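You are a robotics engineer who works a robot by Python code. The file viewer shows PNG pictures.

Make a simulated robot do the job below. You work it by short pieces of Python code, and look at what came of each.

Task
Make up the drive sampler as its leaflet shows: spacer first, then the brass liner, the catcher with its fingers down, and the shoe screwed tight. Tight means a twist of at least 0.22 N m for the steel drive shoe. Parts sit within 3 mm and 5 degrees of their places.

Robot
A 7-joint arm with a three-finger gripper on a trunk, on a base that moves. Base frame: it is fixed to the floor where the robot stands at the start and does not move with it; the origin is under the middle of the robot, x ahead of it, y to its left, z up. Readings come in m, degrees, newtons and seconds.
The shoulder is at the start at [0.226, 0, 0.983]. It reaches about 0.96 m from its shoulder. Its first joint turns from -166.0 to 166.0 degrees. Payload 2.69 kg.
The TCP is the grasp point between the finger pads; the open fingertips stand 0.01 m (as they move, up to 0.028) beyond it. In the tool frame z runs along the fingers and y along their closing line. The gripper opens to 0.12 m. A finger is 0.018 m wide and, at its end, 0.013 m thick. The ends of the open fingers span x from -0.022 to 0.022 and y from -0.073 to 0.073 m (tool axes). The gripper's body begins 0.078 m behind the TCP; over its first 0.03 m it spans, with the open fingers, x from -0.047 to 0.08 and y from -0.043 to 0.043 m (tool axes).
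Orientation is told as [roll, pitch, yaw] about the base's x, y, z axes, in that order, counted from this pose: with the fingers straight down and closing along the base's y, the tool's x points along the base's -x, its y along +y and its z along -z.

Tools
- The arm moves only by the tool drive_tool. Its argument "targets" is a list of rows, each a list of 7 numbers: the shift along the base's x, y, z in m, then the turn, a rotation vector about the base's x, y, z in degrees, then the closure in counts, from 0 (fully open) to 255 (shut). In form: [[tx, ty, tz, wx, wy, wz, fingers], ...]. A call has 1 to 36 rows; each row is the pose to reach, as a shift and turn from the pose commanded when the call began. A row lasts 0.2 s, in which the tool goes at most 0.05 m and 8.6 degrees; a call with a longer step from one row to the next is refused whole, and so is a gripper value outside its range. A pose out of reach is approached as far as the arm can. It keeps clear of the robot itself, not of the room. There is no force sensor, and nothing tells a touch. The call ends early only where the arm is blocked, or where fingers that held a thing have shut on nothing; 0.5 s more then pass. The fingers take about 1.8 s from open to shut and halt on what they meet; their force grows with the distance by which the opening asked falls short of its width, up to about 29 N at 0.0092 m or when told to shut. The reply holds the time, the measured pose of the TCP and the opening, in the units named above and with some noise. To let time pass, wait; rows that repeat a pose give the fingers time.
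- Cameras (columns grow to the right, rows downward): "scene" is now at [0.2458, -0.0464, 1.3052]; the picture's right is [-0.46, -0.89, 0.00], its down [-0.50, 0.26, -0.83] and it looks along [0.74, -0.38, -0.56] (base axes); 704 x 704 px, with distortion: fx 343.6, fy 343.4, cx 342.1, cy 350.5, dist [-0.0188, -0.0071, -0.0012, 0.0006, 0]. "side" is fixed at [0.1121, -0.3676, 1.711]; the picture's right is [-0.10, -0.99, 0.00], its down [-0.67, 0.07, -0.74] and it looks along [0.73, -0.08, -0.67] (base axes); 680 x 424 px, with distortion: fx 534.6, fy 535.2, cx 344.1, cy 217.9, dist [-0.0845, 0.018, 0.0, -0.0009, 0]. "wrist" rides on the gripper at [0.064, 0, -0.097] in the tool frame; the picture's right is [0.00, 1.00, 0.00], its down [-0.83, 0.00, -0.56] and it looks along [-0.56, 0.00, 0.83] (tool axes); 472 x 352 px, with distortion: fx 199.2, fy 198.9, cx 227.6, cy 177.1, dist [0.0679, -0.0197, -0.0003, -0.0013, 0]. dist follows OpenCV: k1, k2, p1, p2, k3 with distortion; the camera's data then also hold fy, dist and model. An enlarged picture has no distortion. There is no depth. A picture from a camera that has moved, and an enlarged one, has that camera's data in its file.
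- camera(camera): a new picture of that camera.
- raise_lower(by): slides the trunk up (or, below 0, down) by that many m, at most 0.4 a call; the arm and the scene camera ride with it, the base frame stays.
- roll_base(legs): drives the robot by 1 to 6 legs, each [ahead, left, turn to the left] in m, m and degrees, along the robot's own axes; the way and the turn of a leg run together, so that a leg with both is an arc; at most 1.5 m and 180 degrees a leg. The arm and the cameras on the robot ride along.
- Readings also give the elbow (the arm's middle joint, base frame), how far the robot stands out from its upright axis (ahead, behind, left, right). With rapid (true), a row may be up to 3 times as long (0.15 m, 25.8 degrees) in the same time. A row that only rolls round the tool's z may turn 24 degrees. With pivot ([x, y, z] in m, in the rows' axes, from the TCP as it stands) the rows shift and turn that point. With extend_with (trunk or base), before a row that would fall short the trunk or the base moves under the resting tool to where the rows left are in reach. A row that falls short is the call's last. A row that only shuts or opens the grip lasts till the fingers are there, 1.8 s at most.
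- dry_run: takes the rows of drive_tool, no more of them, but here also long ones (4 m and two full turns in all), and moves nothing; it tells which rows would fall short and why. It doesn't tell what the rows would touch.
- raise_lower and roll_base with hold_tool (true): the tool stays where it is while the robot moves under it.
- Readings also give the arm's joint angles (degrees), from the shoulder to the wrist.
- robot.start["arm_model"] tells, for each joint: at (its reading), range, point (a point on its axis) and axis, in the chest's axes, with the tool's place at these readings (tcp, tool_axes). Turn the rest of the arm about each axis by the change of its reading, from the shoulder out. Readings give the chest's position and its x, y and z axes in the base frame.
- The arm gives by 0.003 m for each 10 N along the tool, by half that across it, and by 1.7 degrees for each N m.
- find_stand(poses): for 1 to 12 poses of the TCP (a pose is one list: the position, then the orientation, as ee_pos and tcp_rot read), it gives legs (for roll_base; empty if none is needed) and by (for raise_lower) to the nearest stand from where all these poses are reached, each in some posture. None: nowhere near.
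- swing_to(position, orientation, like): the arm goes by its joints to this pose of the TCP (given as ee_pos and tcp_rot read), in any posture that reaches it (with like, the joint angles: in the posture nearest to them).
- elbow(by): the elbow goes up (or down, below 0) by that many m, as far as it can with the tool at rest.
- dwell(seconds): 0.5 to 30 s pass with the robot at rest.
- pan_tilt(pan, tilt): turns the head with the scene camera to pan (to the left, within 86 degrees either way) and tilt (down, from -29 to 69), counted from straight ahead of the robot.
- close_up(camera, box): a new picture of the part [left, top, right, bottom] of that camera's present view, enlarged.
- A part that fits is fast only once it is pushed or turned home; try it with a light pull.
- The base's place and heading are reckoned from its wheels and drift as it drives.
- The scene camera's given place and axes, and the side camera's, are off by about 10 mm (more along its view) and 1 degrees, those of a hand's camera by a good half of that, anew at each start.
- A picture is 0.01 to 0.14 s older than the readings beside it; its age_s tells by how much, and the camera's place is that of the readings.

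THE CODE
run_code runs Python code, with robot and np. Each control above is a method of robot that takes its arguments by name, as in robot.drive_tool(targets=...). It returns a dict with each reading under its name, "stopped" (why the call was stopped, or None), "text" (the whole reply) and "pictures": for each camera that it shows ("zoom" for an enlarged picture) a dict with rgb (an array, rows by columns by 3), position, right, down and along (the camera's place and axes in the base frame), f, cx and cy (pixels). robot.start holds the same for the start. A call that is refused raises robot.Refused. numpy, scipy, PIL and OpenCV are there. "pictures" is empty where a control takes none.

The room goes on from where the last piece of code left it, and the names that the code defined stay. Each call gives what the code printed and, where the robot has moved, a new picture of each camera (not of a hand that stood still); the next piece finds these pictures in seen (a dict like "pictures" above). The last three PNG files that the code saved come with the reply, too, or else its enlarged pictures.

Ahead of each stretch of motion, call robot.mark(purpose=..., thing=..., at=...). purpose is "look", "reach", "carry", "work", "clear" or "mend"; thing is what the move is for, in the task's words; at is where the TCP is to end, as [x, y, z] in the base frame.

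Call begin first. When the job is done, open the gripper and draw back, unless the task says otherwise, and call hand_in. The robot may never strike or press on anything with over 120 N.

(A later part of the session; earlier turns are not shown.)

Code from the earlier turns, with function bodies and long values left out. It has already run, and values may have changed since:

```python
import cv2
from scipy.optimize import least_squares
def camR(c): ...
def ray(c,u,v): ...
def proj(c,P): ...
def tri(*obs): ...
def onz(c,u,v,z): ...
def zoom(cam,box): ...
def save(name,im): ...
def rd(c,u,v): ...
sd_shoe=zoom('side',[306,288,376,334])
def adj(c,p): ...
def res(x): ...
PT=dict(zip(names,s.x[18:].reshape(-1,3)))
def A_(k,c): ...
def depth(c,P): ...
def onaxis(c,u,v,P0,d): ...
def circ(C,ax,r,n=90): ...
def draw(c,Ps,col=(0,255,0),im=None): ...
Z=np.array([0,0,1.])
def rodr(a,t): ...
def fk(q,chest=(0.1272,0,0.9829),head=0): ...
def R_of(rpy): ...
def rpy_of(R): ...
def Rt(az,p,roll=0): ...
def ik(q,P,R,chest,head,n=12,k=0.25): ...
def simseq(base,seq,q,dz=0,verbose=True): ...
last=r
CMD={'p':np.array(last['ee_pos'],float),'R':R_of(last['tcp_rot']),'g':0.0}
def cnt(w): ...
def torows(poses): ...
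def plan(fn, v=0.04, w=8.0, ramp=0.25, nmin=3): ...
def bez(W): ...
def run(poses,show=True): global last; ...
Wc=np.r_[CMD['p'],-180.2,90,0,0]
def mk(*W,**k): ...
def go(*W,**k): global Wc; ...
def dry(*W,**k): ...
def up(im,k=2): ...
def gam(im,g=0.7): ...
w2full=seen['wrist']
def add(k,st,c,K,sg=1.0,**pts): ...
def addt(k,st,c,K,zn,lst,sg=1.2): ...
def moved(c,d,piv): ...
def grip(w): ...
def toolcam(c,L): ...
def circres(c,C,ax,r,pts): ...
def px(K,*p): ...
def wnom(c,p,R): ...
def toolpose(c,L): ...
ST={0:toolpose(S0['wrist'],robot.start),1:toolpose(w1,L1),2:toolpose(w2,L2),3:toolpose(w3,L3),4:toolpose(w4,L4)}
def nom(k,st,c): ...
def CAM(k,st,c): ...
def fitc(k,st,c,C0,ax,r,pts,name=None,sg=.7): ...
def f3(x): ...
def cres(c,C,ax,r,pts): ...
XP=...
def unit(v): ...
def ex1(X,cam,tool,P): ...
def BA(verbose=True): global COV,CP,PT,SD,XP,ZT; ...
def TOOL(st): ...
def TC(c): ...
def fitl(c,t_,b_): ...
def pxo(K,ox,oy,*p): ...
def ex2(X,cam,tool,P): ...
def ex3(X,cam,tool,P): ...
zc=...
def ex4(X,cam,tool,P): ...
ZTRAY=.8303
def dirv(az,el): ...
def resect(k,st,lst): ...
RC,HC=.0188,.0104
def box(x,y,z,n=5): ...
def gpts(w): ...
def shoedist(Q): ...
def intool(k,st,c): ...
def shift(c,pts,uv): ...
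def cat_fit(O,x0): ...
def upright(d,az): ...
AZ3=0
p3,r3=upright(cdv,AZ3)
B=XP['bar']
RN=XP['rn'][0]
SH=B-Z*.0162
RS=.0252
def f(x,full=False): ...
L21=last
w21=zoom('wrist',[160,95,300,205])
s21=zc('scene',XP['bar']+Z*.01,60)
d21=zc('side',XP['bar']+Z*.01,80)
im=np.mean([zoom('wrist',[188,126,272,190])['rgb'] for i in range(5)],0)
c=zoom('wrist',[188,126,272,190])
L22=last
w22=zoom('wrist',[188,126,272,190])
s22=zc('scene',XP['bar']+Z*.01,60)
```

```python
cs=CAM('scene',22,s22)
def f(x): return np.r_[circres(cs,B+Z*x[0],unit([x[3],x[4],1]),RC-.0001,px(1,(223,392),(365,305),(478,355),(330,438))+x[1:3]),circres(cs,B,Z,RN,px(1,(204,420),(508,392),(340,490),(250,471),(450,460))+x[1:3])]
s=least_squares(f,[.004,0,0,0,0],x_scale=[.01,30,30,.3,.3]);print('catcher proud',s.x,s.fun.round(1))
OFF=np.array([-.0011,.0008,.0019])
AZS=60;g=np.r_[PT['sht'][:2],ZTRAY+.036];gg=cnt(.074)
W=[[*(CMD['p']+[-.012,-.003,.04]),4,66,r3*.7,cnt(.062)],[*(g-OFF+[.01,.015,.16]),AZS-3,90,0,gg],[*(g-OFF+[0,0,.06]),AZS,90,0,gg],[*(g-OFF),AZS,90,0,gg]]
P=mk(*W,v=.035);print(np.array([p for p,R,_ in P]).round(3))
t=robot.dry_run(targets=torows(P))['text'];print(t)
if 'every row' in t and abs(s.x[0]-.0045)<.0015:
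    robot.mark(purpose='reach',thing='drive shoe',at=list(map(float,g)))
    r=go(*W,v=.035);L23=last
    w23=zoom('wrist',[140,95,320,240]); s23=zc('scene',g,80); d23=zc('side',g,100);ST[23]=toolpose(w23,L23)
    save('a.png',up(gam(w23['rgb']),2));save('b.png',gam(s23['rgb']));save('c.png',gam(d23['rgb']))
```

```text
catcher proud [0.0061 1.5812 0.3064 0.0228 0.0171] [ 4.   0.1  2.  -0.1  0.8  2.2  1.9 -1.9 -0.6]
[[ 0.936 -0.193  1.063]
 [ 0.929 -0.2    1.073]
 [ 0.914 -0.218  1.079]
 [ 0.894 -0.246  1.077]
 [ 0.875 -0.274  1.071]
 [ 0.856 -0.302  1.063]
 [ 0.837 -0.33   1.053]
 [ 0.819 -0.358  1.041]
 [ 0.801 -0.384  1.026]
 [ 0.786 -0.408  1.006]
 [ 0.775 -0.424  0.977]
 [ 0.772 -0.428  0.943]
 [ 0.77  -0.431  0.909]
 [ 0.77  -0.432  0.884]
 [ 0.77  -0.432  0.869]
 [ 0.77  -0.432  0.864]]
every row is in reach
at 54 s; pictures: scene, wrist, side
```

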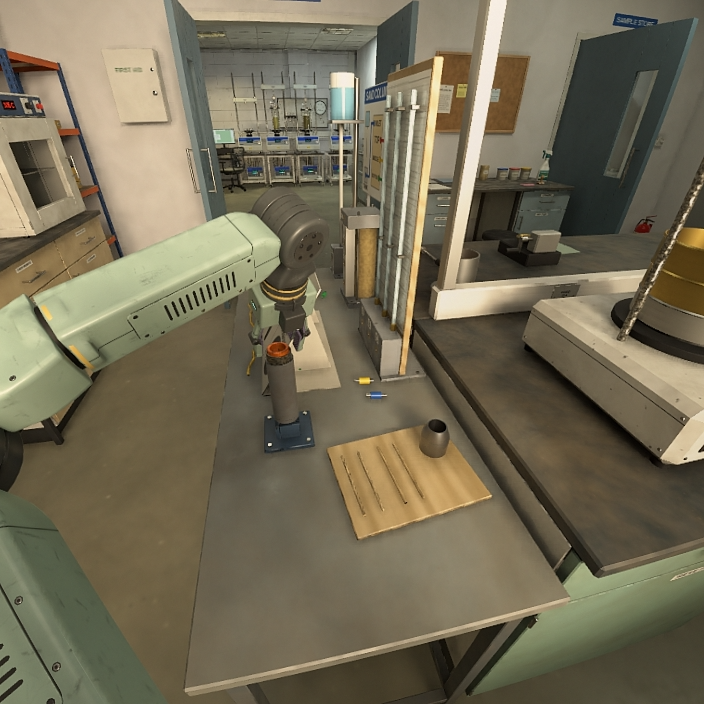

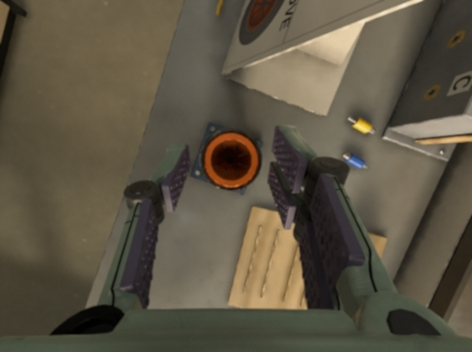

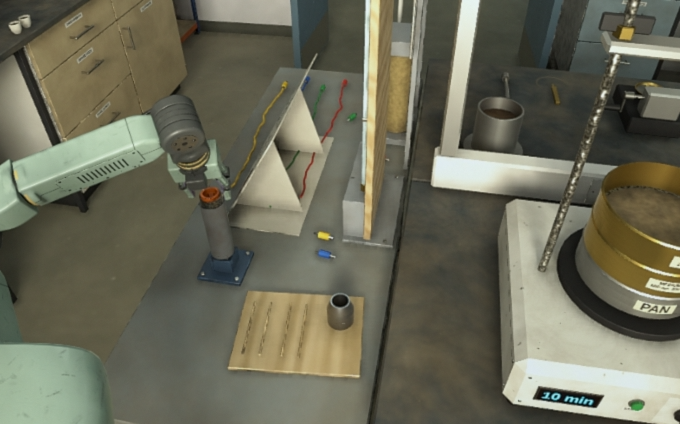

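```python
W[0]=[*(CMD['p']+[-.008,0,.05]),3,65,r3*.7,cnt(.062)]
robot.mark(purpose='reach',thing='drive shoe',at=list(map(float,g)))
r=go(*W,v=.035);L23=last
w23=zoom('wrist',[140,95,320,240]); s23=zc('scene',g,80); d23=zc('side',g,100);ST[23]=toolpose(w23,L23)
save('a.png',up(gam(w23['rgb']),2));save('b.png',gam(s23['rgb']));save('c.png',gam(d23['rgb']))
```

```text
n 16 stopped None pos [0.7688, -0.4315, 0.8658] err mm [-0.9  0.4  1.4] deg [0.1  0.17 0.1 ] w 0.0729 q [5.6, 102.2, 92.8, 88.6, 77.6, 87.7, -153.8] elb [0.7601, -0.0701, 1.1085] chest [0.3125, 0.0006, 1.0331]
at 58 s; pictures: scene, wrist, side, a.png, b.png, c.png
```

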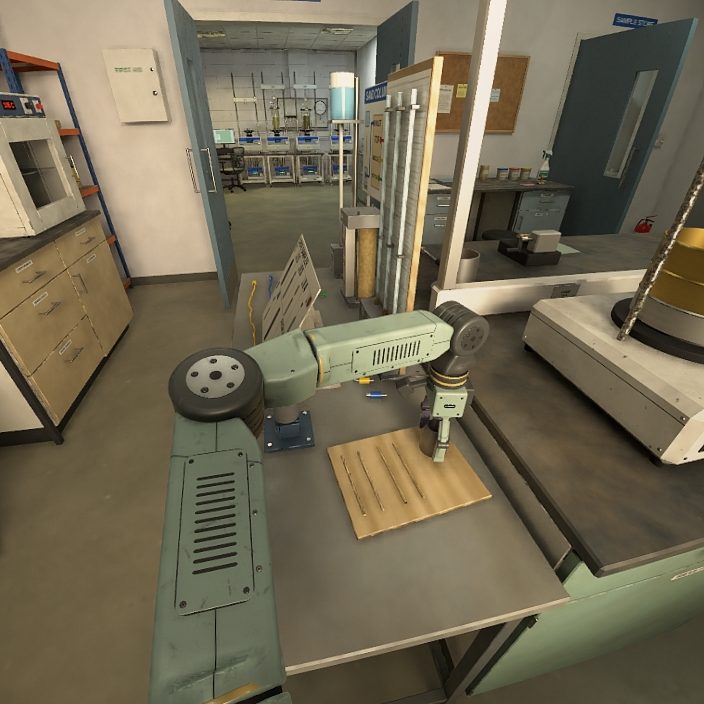

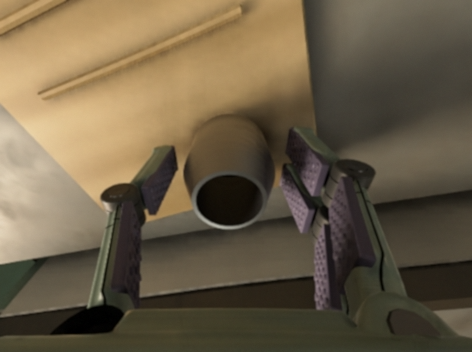

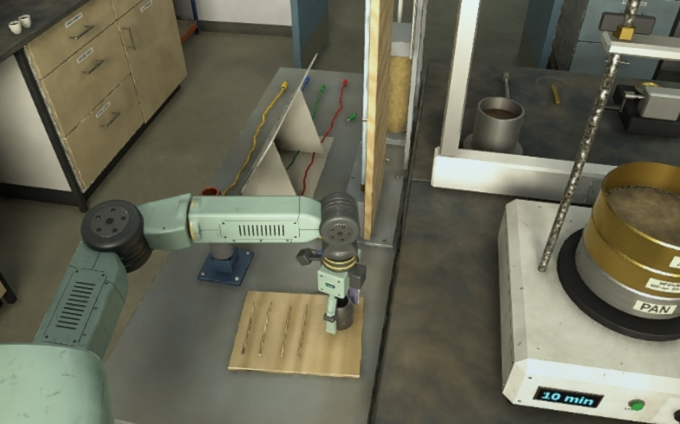

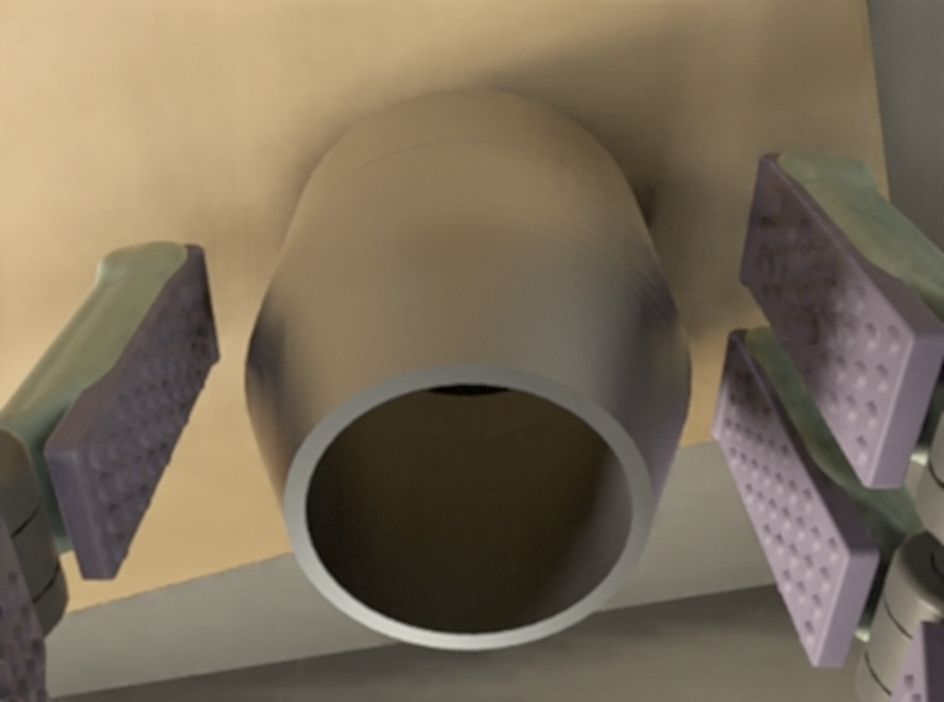

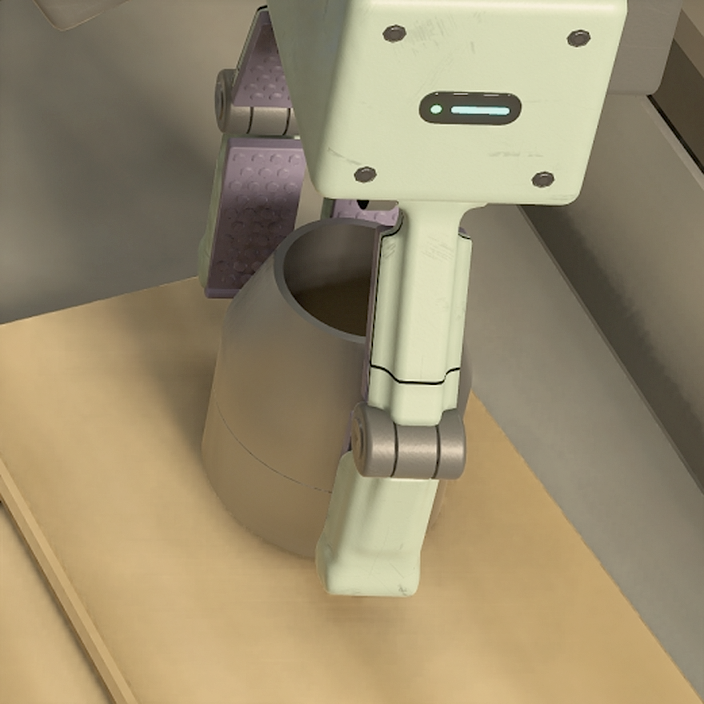

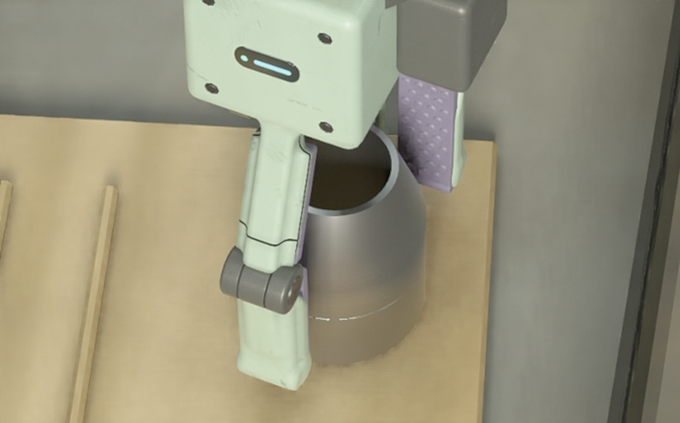

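```python
c=CAM('side',0,sd_shoe);s=least_squares(lambda x:circres(c,PT['sht'],Z,x[0],px(1,(249,117),(427,117),(338,47),(338,187))+x[1:]),[.0185,0,0],x_scale=[.01,30,30]);print(s.x,s.fun);RTOP=s.x[0];sh_=s.x[1:]
s=least_squares(lambda x:np.r_[circres(c,PT['sht']-Z*x[1],Z,x[0],px(1,(341,391),(280,378),(400,378))+sh_),circres(c,PT['sht']-Z*.0225,Z,x[0],px(1,(213,190),(464,190))+sh_)],[.0265,.058],x_scale=.01);print(s.x,s.fun);RSH,HSH=s.x
c=CAM('wrist',2,w2full);s=least_squares(lambda x:circres(c,PT['sht'],Z,x[0],px(3,(1026,425),(1205,368),(1150,320),(1085,475))+x[1:]),[.0185,0,0],x_scale=[.01,30,30]);print(s.x,s.fun)
c=TC(w23);s=least_squares(lambda x:circres(c,x,Z,RTOP,px(2,(283,508),(655,508),(469,364),(469,650))),[0,0,-.022],x_scale=.01);print('top in tool',s.x,s.fun, 'expected',ST[23][1].T@(PT['sht']-ST[23][0]))
save('a.png',up(draw(c,[circ(s.x,Z,RTOP),circ(s.x+Z*HSH,Z,RSH),circ(s.x+Z*.0225,Z,RSH)]),2))
```

```text
[0.0188 2.1941 0.5479] [ 0.0172  0.0172 -0.0219 -0.0217]
[0.027  0.0598] [ 0.167  -0.333   0.146   0.2949 -0.2716]
[ 0.0188 -0.4545 -1.386 ] [-0.028  -0.0291  0.0335  0.0322]
top in tool [-0.0007 -0.0009 -0.0233] [-0.0511 -0.0511  0.0595  0.0747] expected [-0.      0.0004 -0.0214]
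at 58 s; pictures: a.png
```

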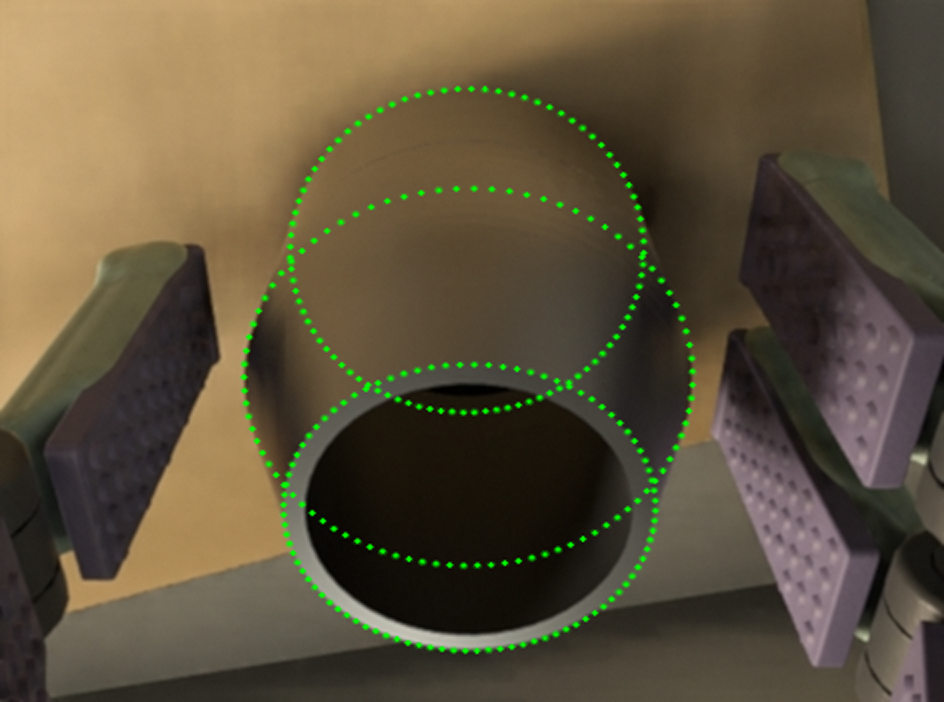

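```python
r=grip(0.0);w24=zoom('wrist',[140,95,320,240])
SB=np.array([-.0005,0,.0365]);AZB=108
tgt=XP['bar']+Z*.012-Rt(AZB,90)@SB-OFF
W=[[*(CMD['p']+Z*.10),AZS,90,0,255],[0.85,-0.32,1.115,80,90,0,255],[*(tgt+Z*.04),AZB,90,0,255],[*tgt,AZB,90,0,255]]
P=mk(*W,v=.028,w=7);q=np.array(last['joint angles'])
for p,R_,_ in P:
    q,e,pts=ik(q,p,R_,last['chest position'],-.2,n=8);print((p+OFF+R_@SB-XP['bar']).round(3),q.round(0))
t=robot.dry_run(targets=torows(P))['text'];print(t)
if 'every row' in t and 0.05<last['grip_width']<0.056:
    robot.mark(purpose='carry',thing='drive shoe',at=list(map(float,tgt+OFF-Z*.018)))
    r=go(*W,v=.028,w=7);L25=last
    w25=zoom('wrist',[140,80,320,240]); s25=zc('scene',XP['bar']+Z*.015,70); d25=zc('side',XP['bar']+Z*.015,90);ST[25]=toolpose(w25,L25)
    save('a.png',up(gam(w25['rgb']),2));save('b.png',up(gam(s25['rgb'])));save('c.png',up(gam(d25['rgb'])))
```

```text
n 1 stopped None pos [0.7684, -0.4315, 0.8662] err mm [-1.3  0.4  1.8] deg [0.15 0.26 0.1 ] w 0.0533 q [5.6, 102.2, 92.7, 88.7, 77.5, 87.7, -153.8] elb [0.7601, -0.0701, 1.1085] chest [0.3125, 0.0006, 1.0331]
[-0.177 -0.239 -0.196] [   6.  103.   93.   88.   77.   87. -154.]
[-0.177 -0.238 -0.184] [   6.  105.   93.   88.   75.   88. -153.]
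[-0.176 -0.237 -0.164] [   5.  106.   92.   87.   74.   89. -153.]
[-0.173 -0.233 -0.137] [   5.  108.   90.   86.   72.   91. -153.]
[-0.168 -0.226 -0.11 ] [   4.  110.   89.   85.   70.   93. -152.]
[-0.161 -0.217 -0.085] [   3.  112.   87.   84.   68.   95. -152.]
[-0.153 -0.205 -0.061] [   2.  114.   85.   82.   67.   97. -153.]
[-0.143 -0.192 -0.038] [   0.  115.   84.   81.   66.   99. -153.]
[-0.133 -0.177 -0.017] [  -1.  116.   83.   79.   65.  101. -153.]
[-0.121 -0.16   0.002] [  -3.  118.   82.   77.   64.  103. -153.]
[-0.107 -0.142  0.019] [  -5.  119.   81.   75.   64.  105. -154.]
[-0.093 -0.123  0.033] [  -7.  120.   81.   73.   63.  106. -154.]
[-0.077 -0.102  0.043] [  -9.  121.   81.   71.   63.  107. -155.]
[-0.061 -0.08   0.05 ] [ -11.  121.   81.   70.   63.  108. -156.]
[-0.044 -0.058  0.051] [ -13.  121.   82.   68.   63.  108. -157.]
[-0.027 -0.036  0.049] [ -15.  121.   83.   67.   63.  108. -159.]
[-0.011 -0.015  0.041] [ -17.  121.   84.   66.   63.  107. -160.]
[-0.002 -0.003  0.028] [ -18.  120.   85.   67.   63.  105. -161.]
[-0.    -0.     0.016] [ -19.  120.   85.   69.   63.  104. -162.]
[0.    0.    0.012] [ -19.  119.   86.   69.   63.  104. -162.]
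every row is in reach
n 20 stopped None pos [0.9459, -0.1929, 1.078] err mm [-0.6  0.1  1.1] deg [-0.  -0.   0.1] w 0.0533 q [-19.2, 117.9, 83.6, 69.2, 65.4, 105.0, -163.2] elb [0.7226, 0.0731, 1.2052] chest [0.3126, 0.0005, 1.0337]
at 63 s; pictures: scene, wrist, side, a.png, b.png, c.png
```

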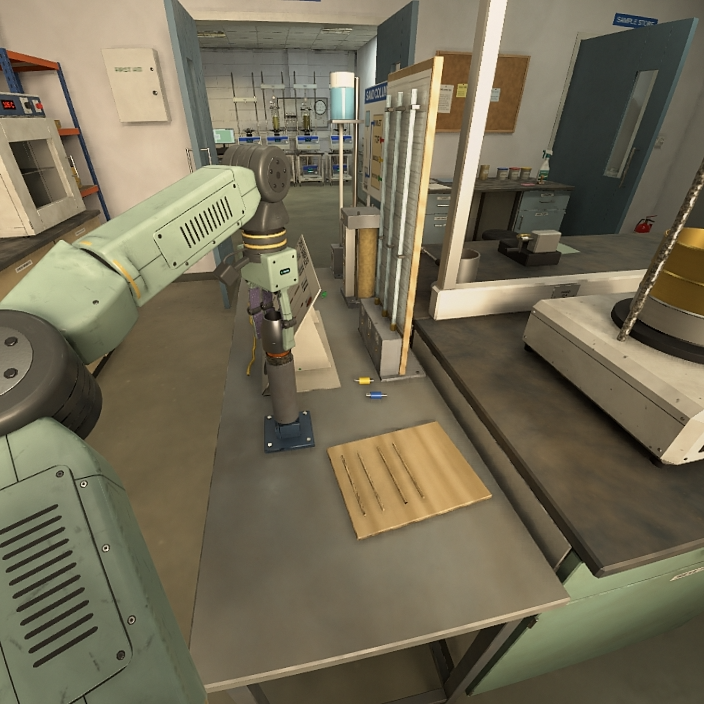

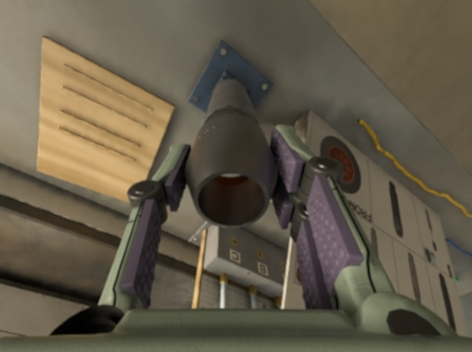

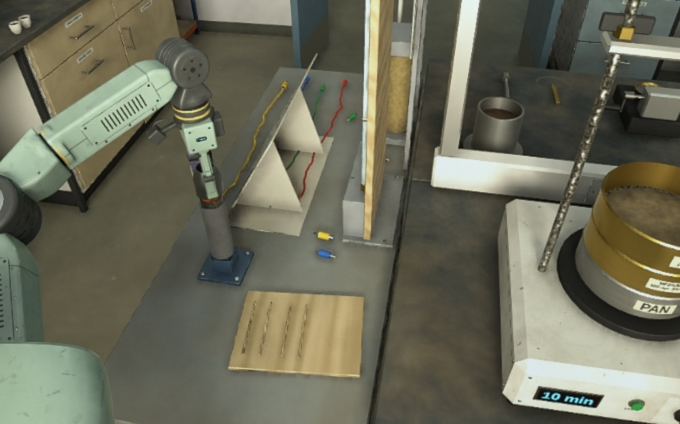

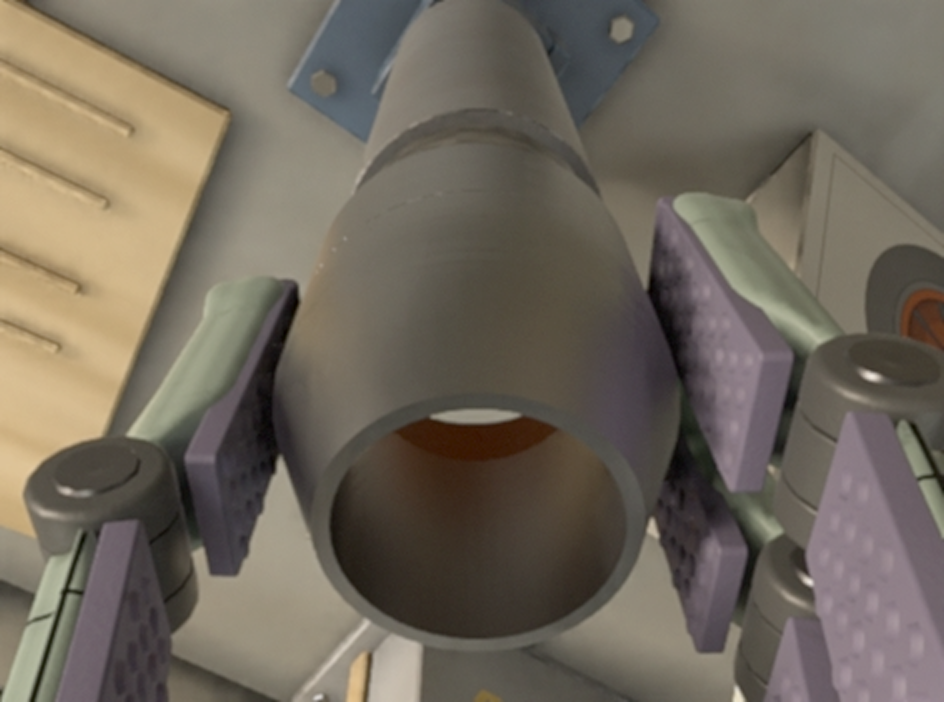

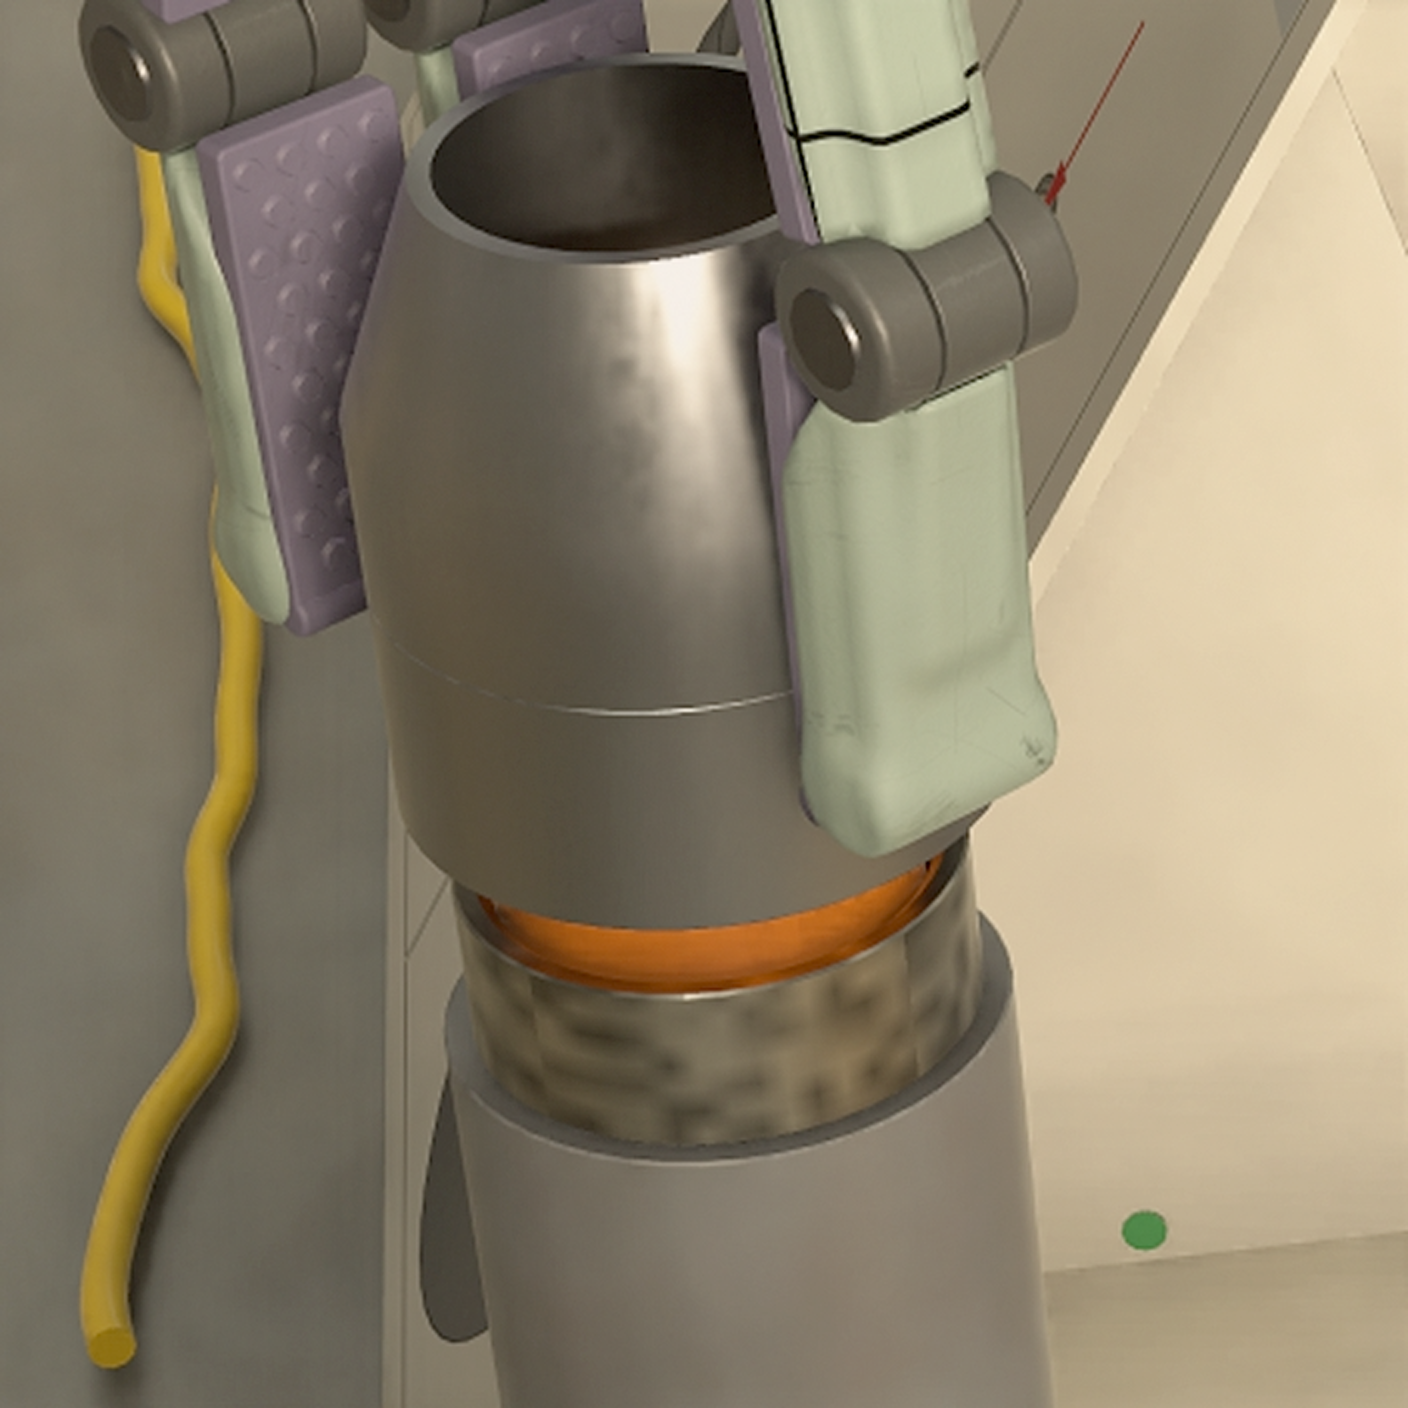

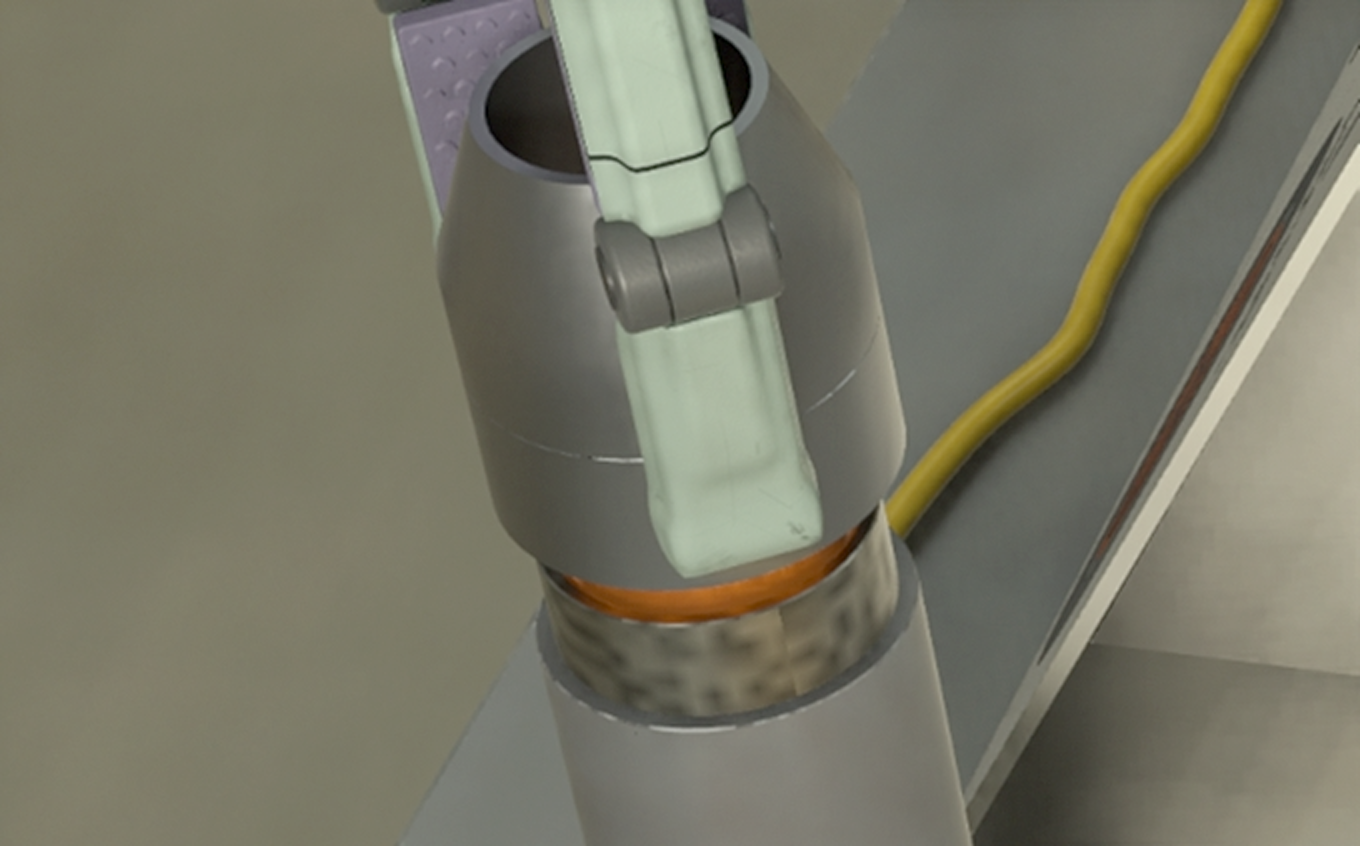

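```python
cw,cs,cd=CAM('wrist',25,w25),CAM('scene',25,s25),CAM('side',25,d25)
def f(x,full=False):
    d=unit([x[3],x[4],1]);Bt=x[:3];Tp=Bt+d*x[11];a,b,c=x[5:7],x[7:9],x[9:11];rs=x[12]
    r=[circres(cw,Tp,d,RTOP,px(2,(309,520),(648,522),(478,392),(478,651))+a)/.6,circres(cw,Bt,d,rs,px(2,(476,141),(400,160),(555,162))+a)/1.2,circres(cw,SH,Z,RS,px(2,(478,108),(400,133),(560,137))+a)/.8,a/2,
     circres(cs,Tp,d,RTOP,px(2,(407,175),(670,52),(590,265))+b),circres(cs,Bt,d,rs,px(2,(665,930),(520,910),(420,850),(830,903),(980,820))+b),
     circres(cs,B,Z,RN,px(2,(690,999),(540,978),(850,960),(452,880),(968,835))+b)/1.5,circres(cs,SH,Z,RS,px(2,(444,1030),(700,1165),(1014,975))+b),
     circres(cd,Tp,d,RTOP,px(2,(469,112),(768,75),(580,184))+c),circres(cd,Bt,d,rs,px(2,(660,592),(560,571),(505,527),(870,515),(906,440))+c),
     circres(cd,B,Z,RN,px(2,(670,627),(580,606),(850,558))+c)/1.5,circres(cd,SH,Z,RS,px(2,(537,630),(690,731),(919,585))+c)]
    return [q.round(1) for q in r] if full else np.concatenate(r)
s=least_squares(f,np.r_[B+Z*.011,0,0,np.zeros(6),HSH,RSH],x_scale=[.01]*3+[.3]*2+[30]*6+[.01]*2);print(s.x,f(s.x,True))
print('bottom - rim',(s.x[:3]-B)*1000,np.degrees(s.x[3:5]));SHF=s.x
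c=TC(w25);s=least_squares(lambda x:circres(c,x,Z,RTOP,px(2,(309,520),(648,522),(478,392),(478,651))),[0,0,-.022],x_scale=.01);print('top in tool',s.x,s.fun)
```

```text
[ 0.9455 -0.1935  1.0403 -0.0043 -0.0076 -5.1085 -2.9429  1.2183  0.9652  1.6307  0.3985  0.0597  0.027 ] [array([ 2. ,  3.7, -0.9,  2.6]), array([1.4, 1.2, 0.1]), array([1.3, 1.4, 0. ]), array([-2.6, -1.5]), array([-0.7, -2.1,  1.8]), array([ 0.1, -0. , -0.4, -0.7,  0.1]), array([-0.1,  0. , -1.1,  0.1, -0.1]), array([ 1. , -2.3,  0.7]), array([-0.5, -2. ,  1.1]), array([ 1. , -0.2, -1.1,  0.5, -0.8]), array([ 0. , -0.1, -0.6]), array([-1. , -1.4,  0.3])]
bottom - rim [-0.0121 -0.7501 10.0857] [-0.2475 -0.4362]
top in tool [-0.0004  0.0002 -0.0231] [-0.3275 -0.3264  0.3871  0.4686]
at 63 s; pictures: none, as the robot has not moved
```

```python
T0c=CMD['p']+[0.0001,.0006,-.0101]   # commanded TCP with the shoe's bottom at rim height
r=go([*(T0c+Z*.006),AZB,90,0,255],[*(T0c+Z*.002),AZB,90,0,255],[*(T0c-Z*.005),AZB,90,0,255],v=.004)
def shots():
    global wS,sS,dS
    wS=zoom('wrist',[140,80,320,240]); sS=zc('scene',XP['bar']+Z*.015,70); dS=zc('side',XP['bar']+Z*.015,90)
    save('a.png',up(gam(wS['rgb']),2));save('b.png',gam(sS['rgb']));save('c.png',gam(dS['rgb']))
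def gray(c): return cv2.cvtColor(c['rgb'],cv2.COLOR_RGB2GRAY).astype(np.float32)
def tm(a,b,bx):
    l,t,r,bt=bx;m=cv2.matchTemplate(gray(b),gray(a)[t:bt,l:r],cv2.TM_CCOEFF_NORMED);_,v,_,(x,y)=cv2.minMaxLoc(m)
    sub=lambda p,q,w:0.5*(p-w)/(p-2*q+w)
    return np.array([x-l+sub(m[y,x-1],m[y,x],m[y,x+1]),y-t+sub(m[y-1,x],m[y,x],m[y+1,x])]),v
shots()
d,v=tm(s25,sS,(200,30,370,140));cs=CAM('scene',25,s25);k=(proj(cs,B+Z*.055)-proj(cs,B+Z*.07))[0]/15;print(d,v,k,'moved mm',d[1]/k[1],'side px',d[0]-k[0]*d[1]/k[1])
```

```text
n 7 stopped None pos [0.9463, -0.1918, 1.0641] err mm [-0.3  0.6  2.3] deg [-0.06 -0.13  0.1 ] w 0.0533 q [-20.1, 116.0, 82.6, 71.5, 67.0, 104.2, -164.3] elb [0.7277, 0.0764, 1.1969] chest [0.3117, 0.0002, 1.0356]
[ 3.7184 64.345 ] 0.9708968997001648 [0.6791 5.2772] moved mm 12.192960402224992 side px -4.5614197230797355
at 65 s; pictures: scene, wrist, side, a.png, b.png, c.png
```

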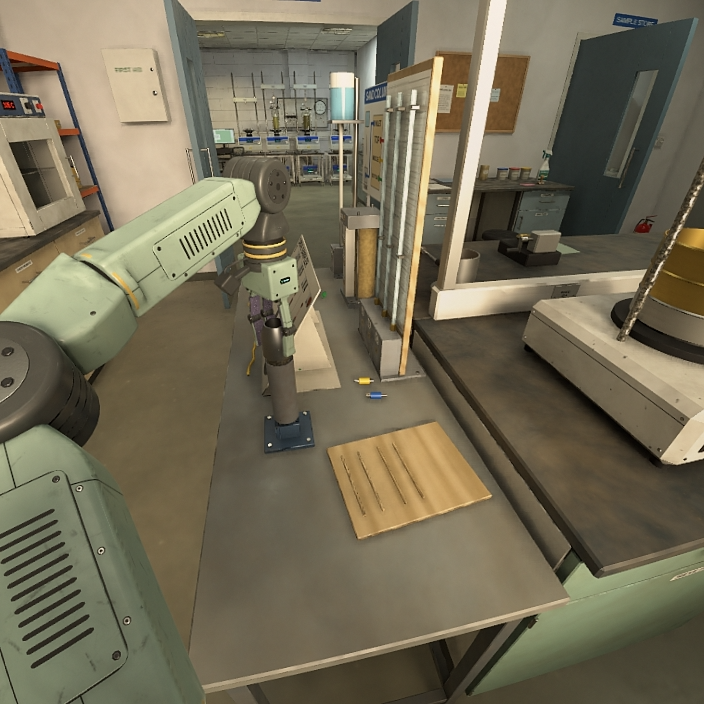

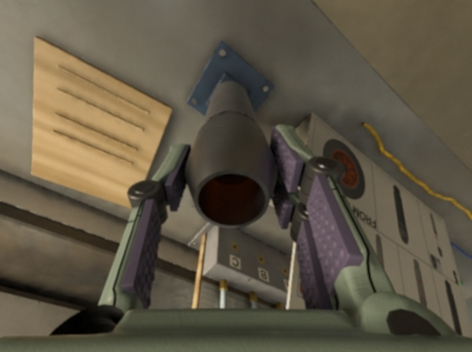

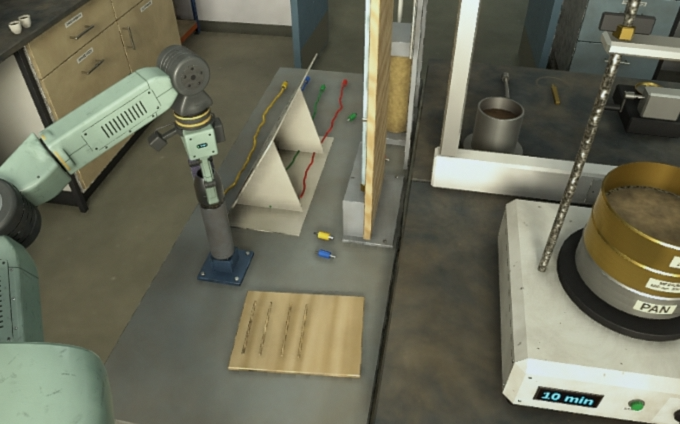

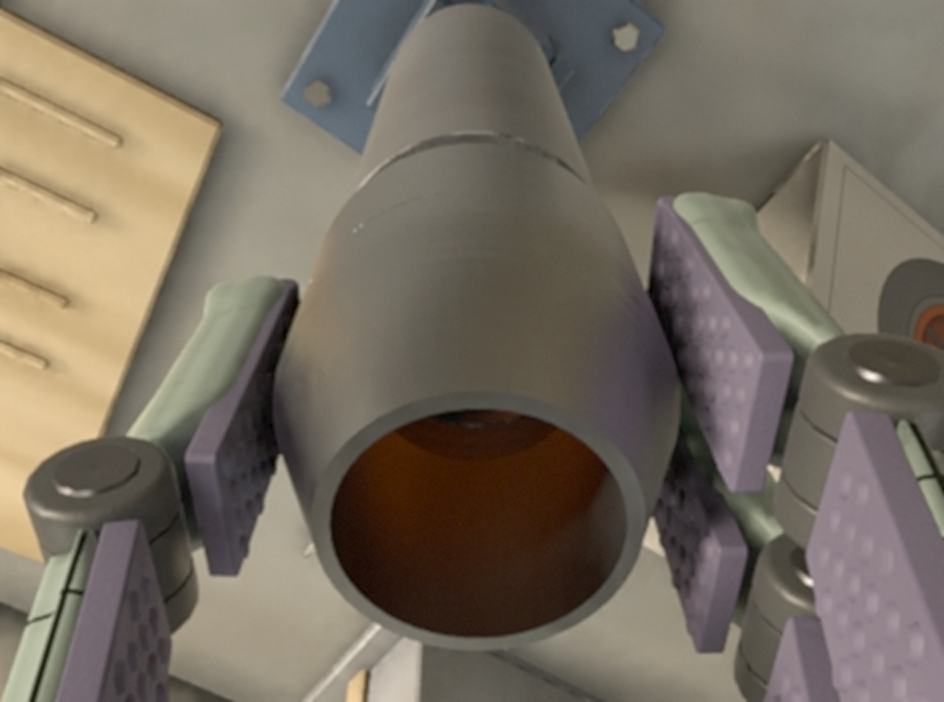

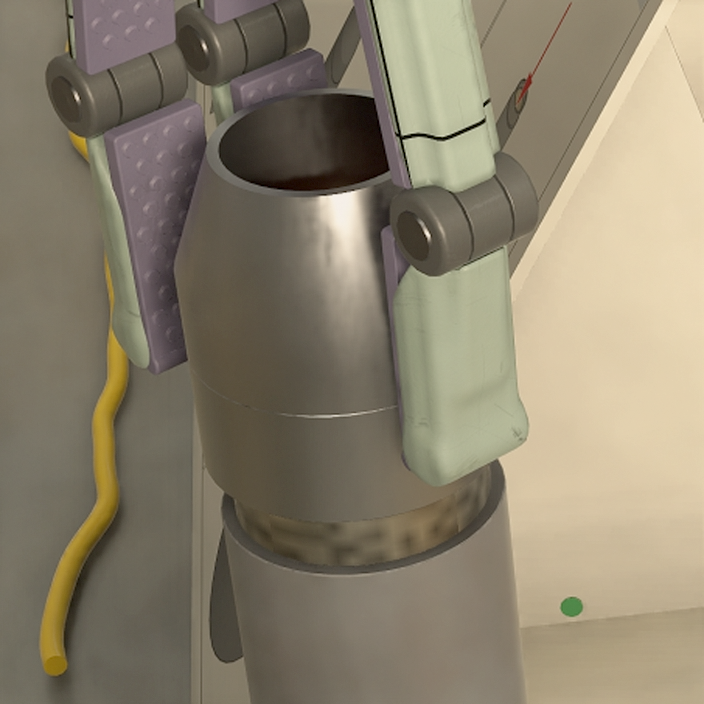

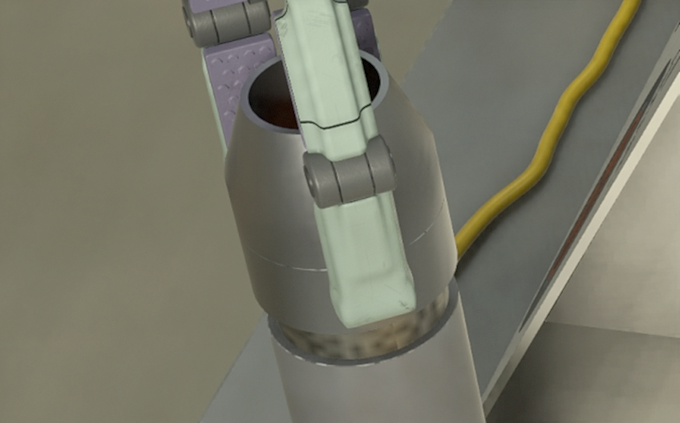

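```python
from scipy.ndimage import map_coordinates, gaussian_filter1d
def gap(show=False):
    out=[]
    for k,bx in[('side',[178,178,242,218]),('scene',[252,326,308,382])]:
        c=zoom(k,bx);ca=A_(k,c);im=c['rgb'].astype(float)
        v=ca['position']-B;a0=np.arctan2(v[1],v[0]);t=a0+np.radians(np.linspace(-40,40,60));zs=np.arange(-.004,.03,.0001)
        def prof(r):
            Pp=SH+np.stack([r*np.cos(t)+0*zs[:,None],r*np.sin(t)+0*zs[:,None],zs[:,None]+0*t],-1);q=proj(ca,Pp.reshape(-1,3))
            I=np.stack([map_coordinates(im[...,i],[q[:,1],q[:,0]],order=1).reshape(len(zs),-1) for i in range(3)],-1)
            return np.median(np.linalg.norm(gaussian_filter1d(I,2,axis=0,order=1),axis=2),1),I
        e,I=prof(RSH);out.append((k,c,zs,e,I))
    return out
def gapfig(name='g.png'):
    o=gap();ims=[]
    for k,c,zs,e,I in o:
        im=cv2.resize(gam(np.clip(I[::-1],0,255)),(360,680),interpolation=cv2.INTER_LINEAR)
        for mm in range(-4,30,2):
            y=int((0.03-mm/1000)/.034*680);cv2.line(im,(0,y),(25,y),(0,255,0),1);cv2.putText(im,str(mm),(28,y+4),0,.45,(0,255,0),1)
        from scipy.signal import find_peaks
        pk=find_peaks(e,height=e.max()*.3)[0];print(k,[(round(zs[i]*1000,1),round(e[i],1)) for i in pk]);ims.append(im)
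    save(name,np.hstack(ims+[cv2.resize(gam(o[1][1]['rgb']),(680,680))]))
np.set_printoptions(legacy='1.25')
gapfig('g0.png')
robot.mark(purpose='work',thing='drive shoe',at=list(map(float,T0c+OFF-Z*.016)))
r=go([*(CMD['p']-Z*.0028),AZB-120,90,0,255],w=8.3)
gapfig('g1.png');wS=zoom('wrist',[140,80,320,240]);save('a.png',up(gam(wS['rgb']),2))
```

```text
side [(2.2, 9.9)]
scene [(2.0, 12.2)]
n 18 stopped None pos [0.9459, -0.1919, 1.0639] err mm [-0.7  0.5  4.9] deg [ 0.1  -0.02  0.2 ] w 0.0533 q [-18.6, 109.6, 74.4, 71.4, 75.5, 110.5, -46.4] elb [0.7383, 0.0736, 1.1632] chest [0.3115, 0.0003, 1.0356]
time_s: 68.9
ee_pos: [0.9459, -0.1919, 1.0639]
tcp_rot: [-0.1, 0.0, 168.2]
grip_width: 0.0533
joint angles: [-18.6, 109.6, 74.4, 71.4, 75.5, 110.5, -46.4]
elbow: [0.7383, 0.0736, 1.1632]
joints allow a turn about the tool's z of: [220.0, -130.0]
trunk travel left (down, up): [-0.612, 0.001]
robot x, y, heading: [0.19, 0.0004, 0.0]
stands out: [0.848, 0.306, 0.306, 0.306]
chest position: [0.3115, 0.0003, 1.0356]
chest axes: [[1.0, -0.0024, 0.0002], [0.0024, 1.0, 0.0], [-0.0002, 0.0, 1.0]]
head pan, tilt: [-27.3, 34.0]
side [(1.2, 6.3), (1.5, 7.0)]
scene [(1.2, 12.8)]
at 69 s; pictures: scene, wrist, side, g0.png, g1.png, a.png
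```

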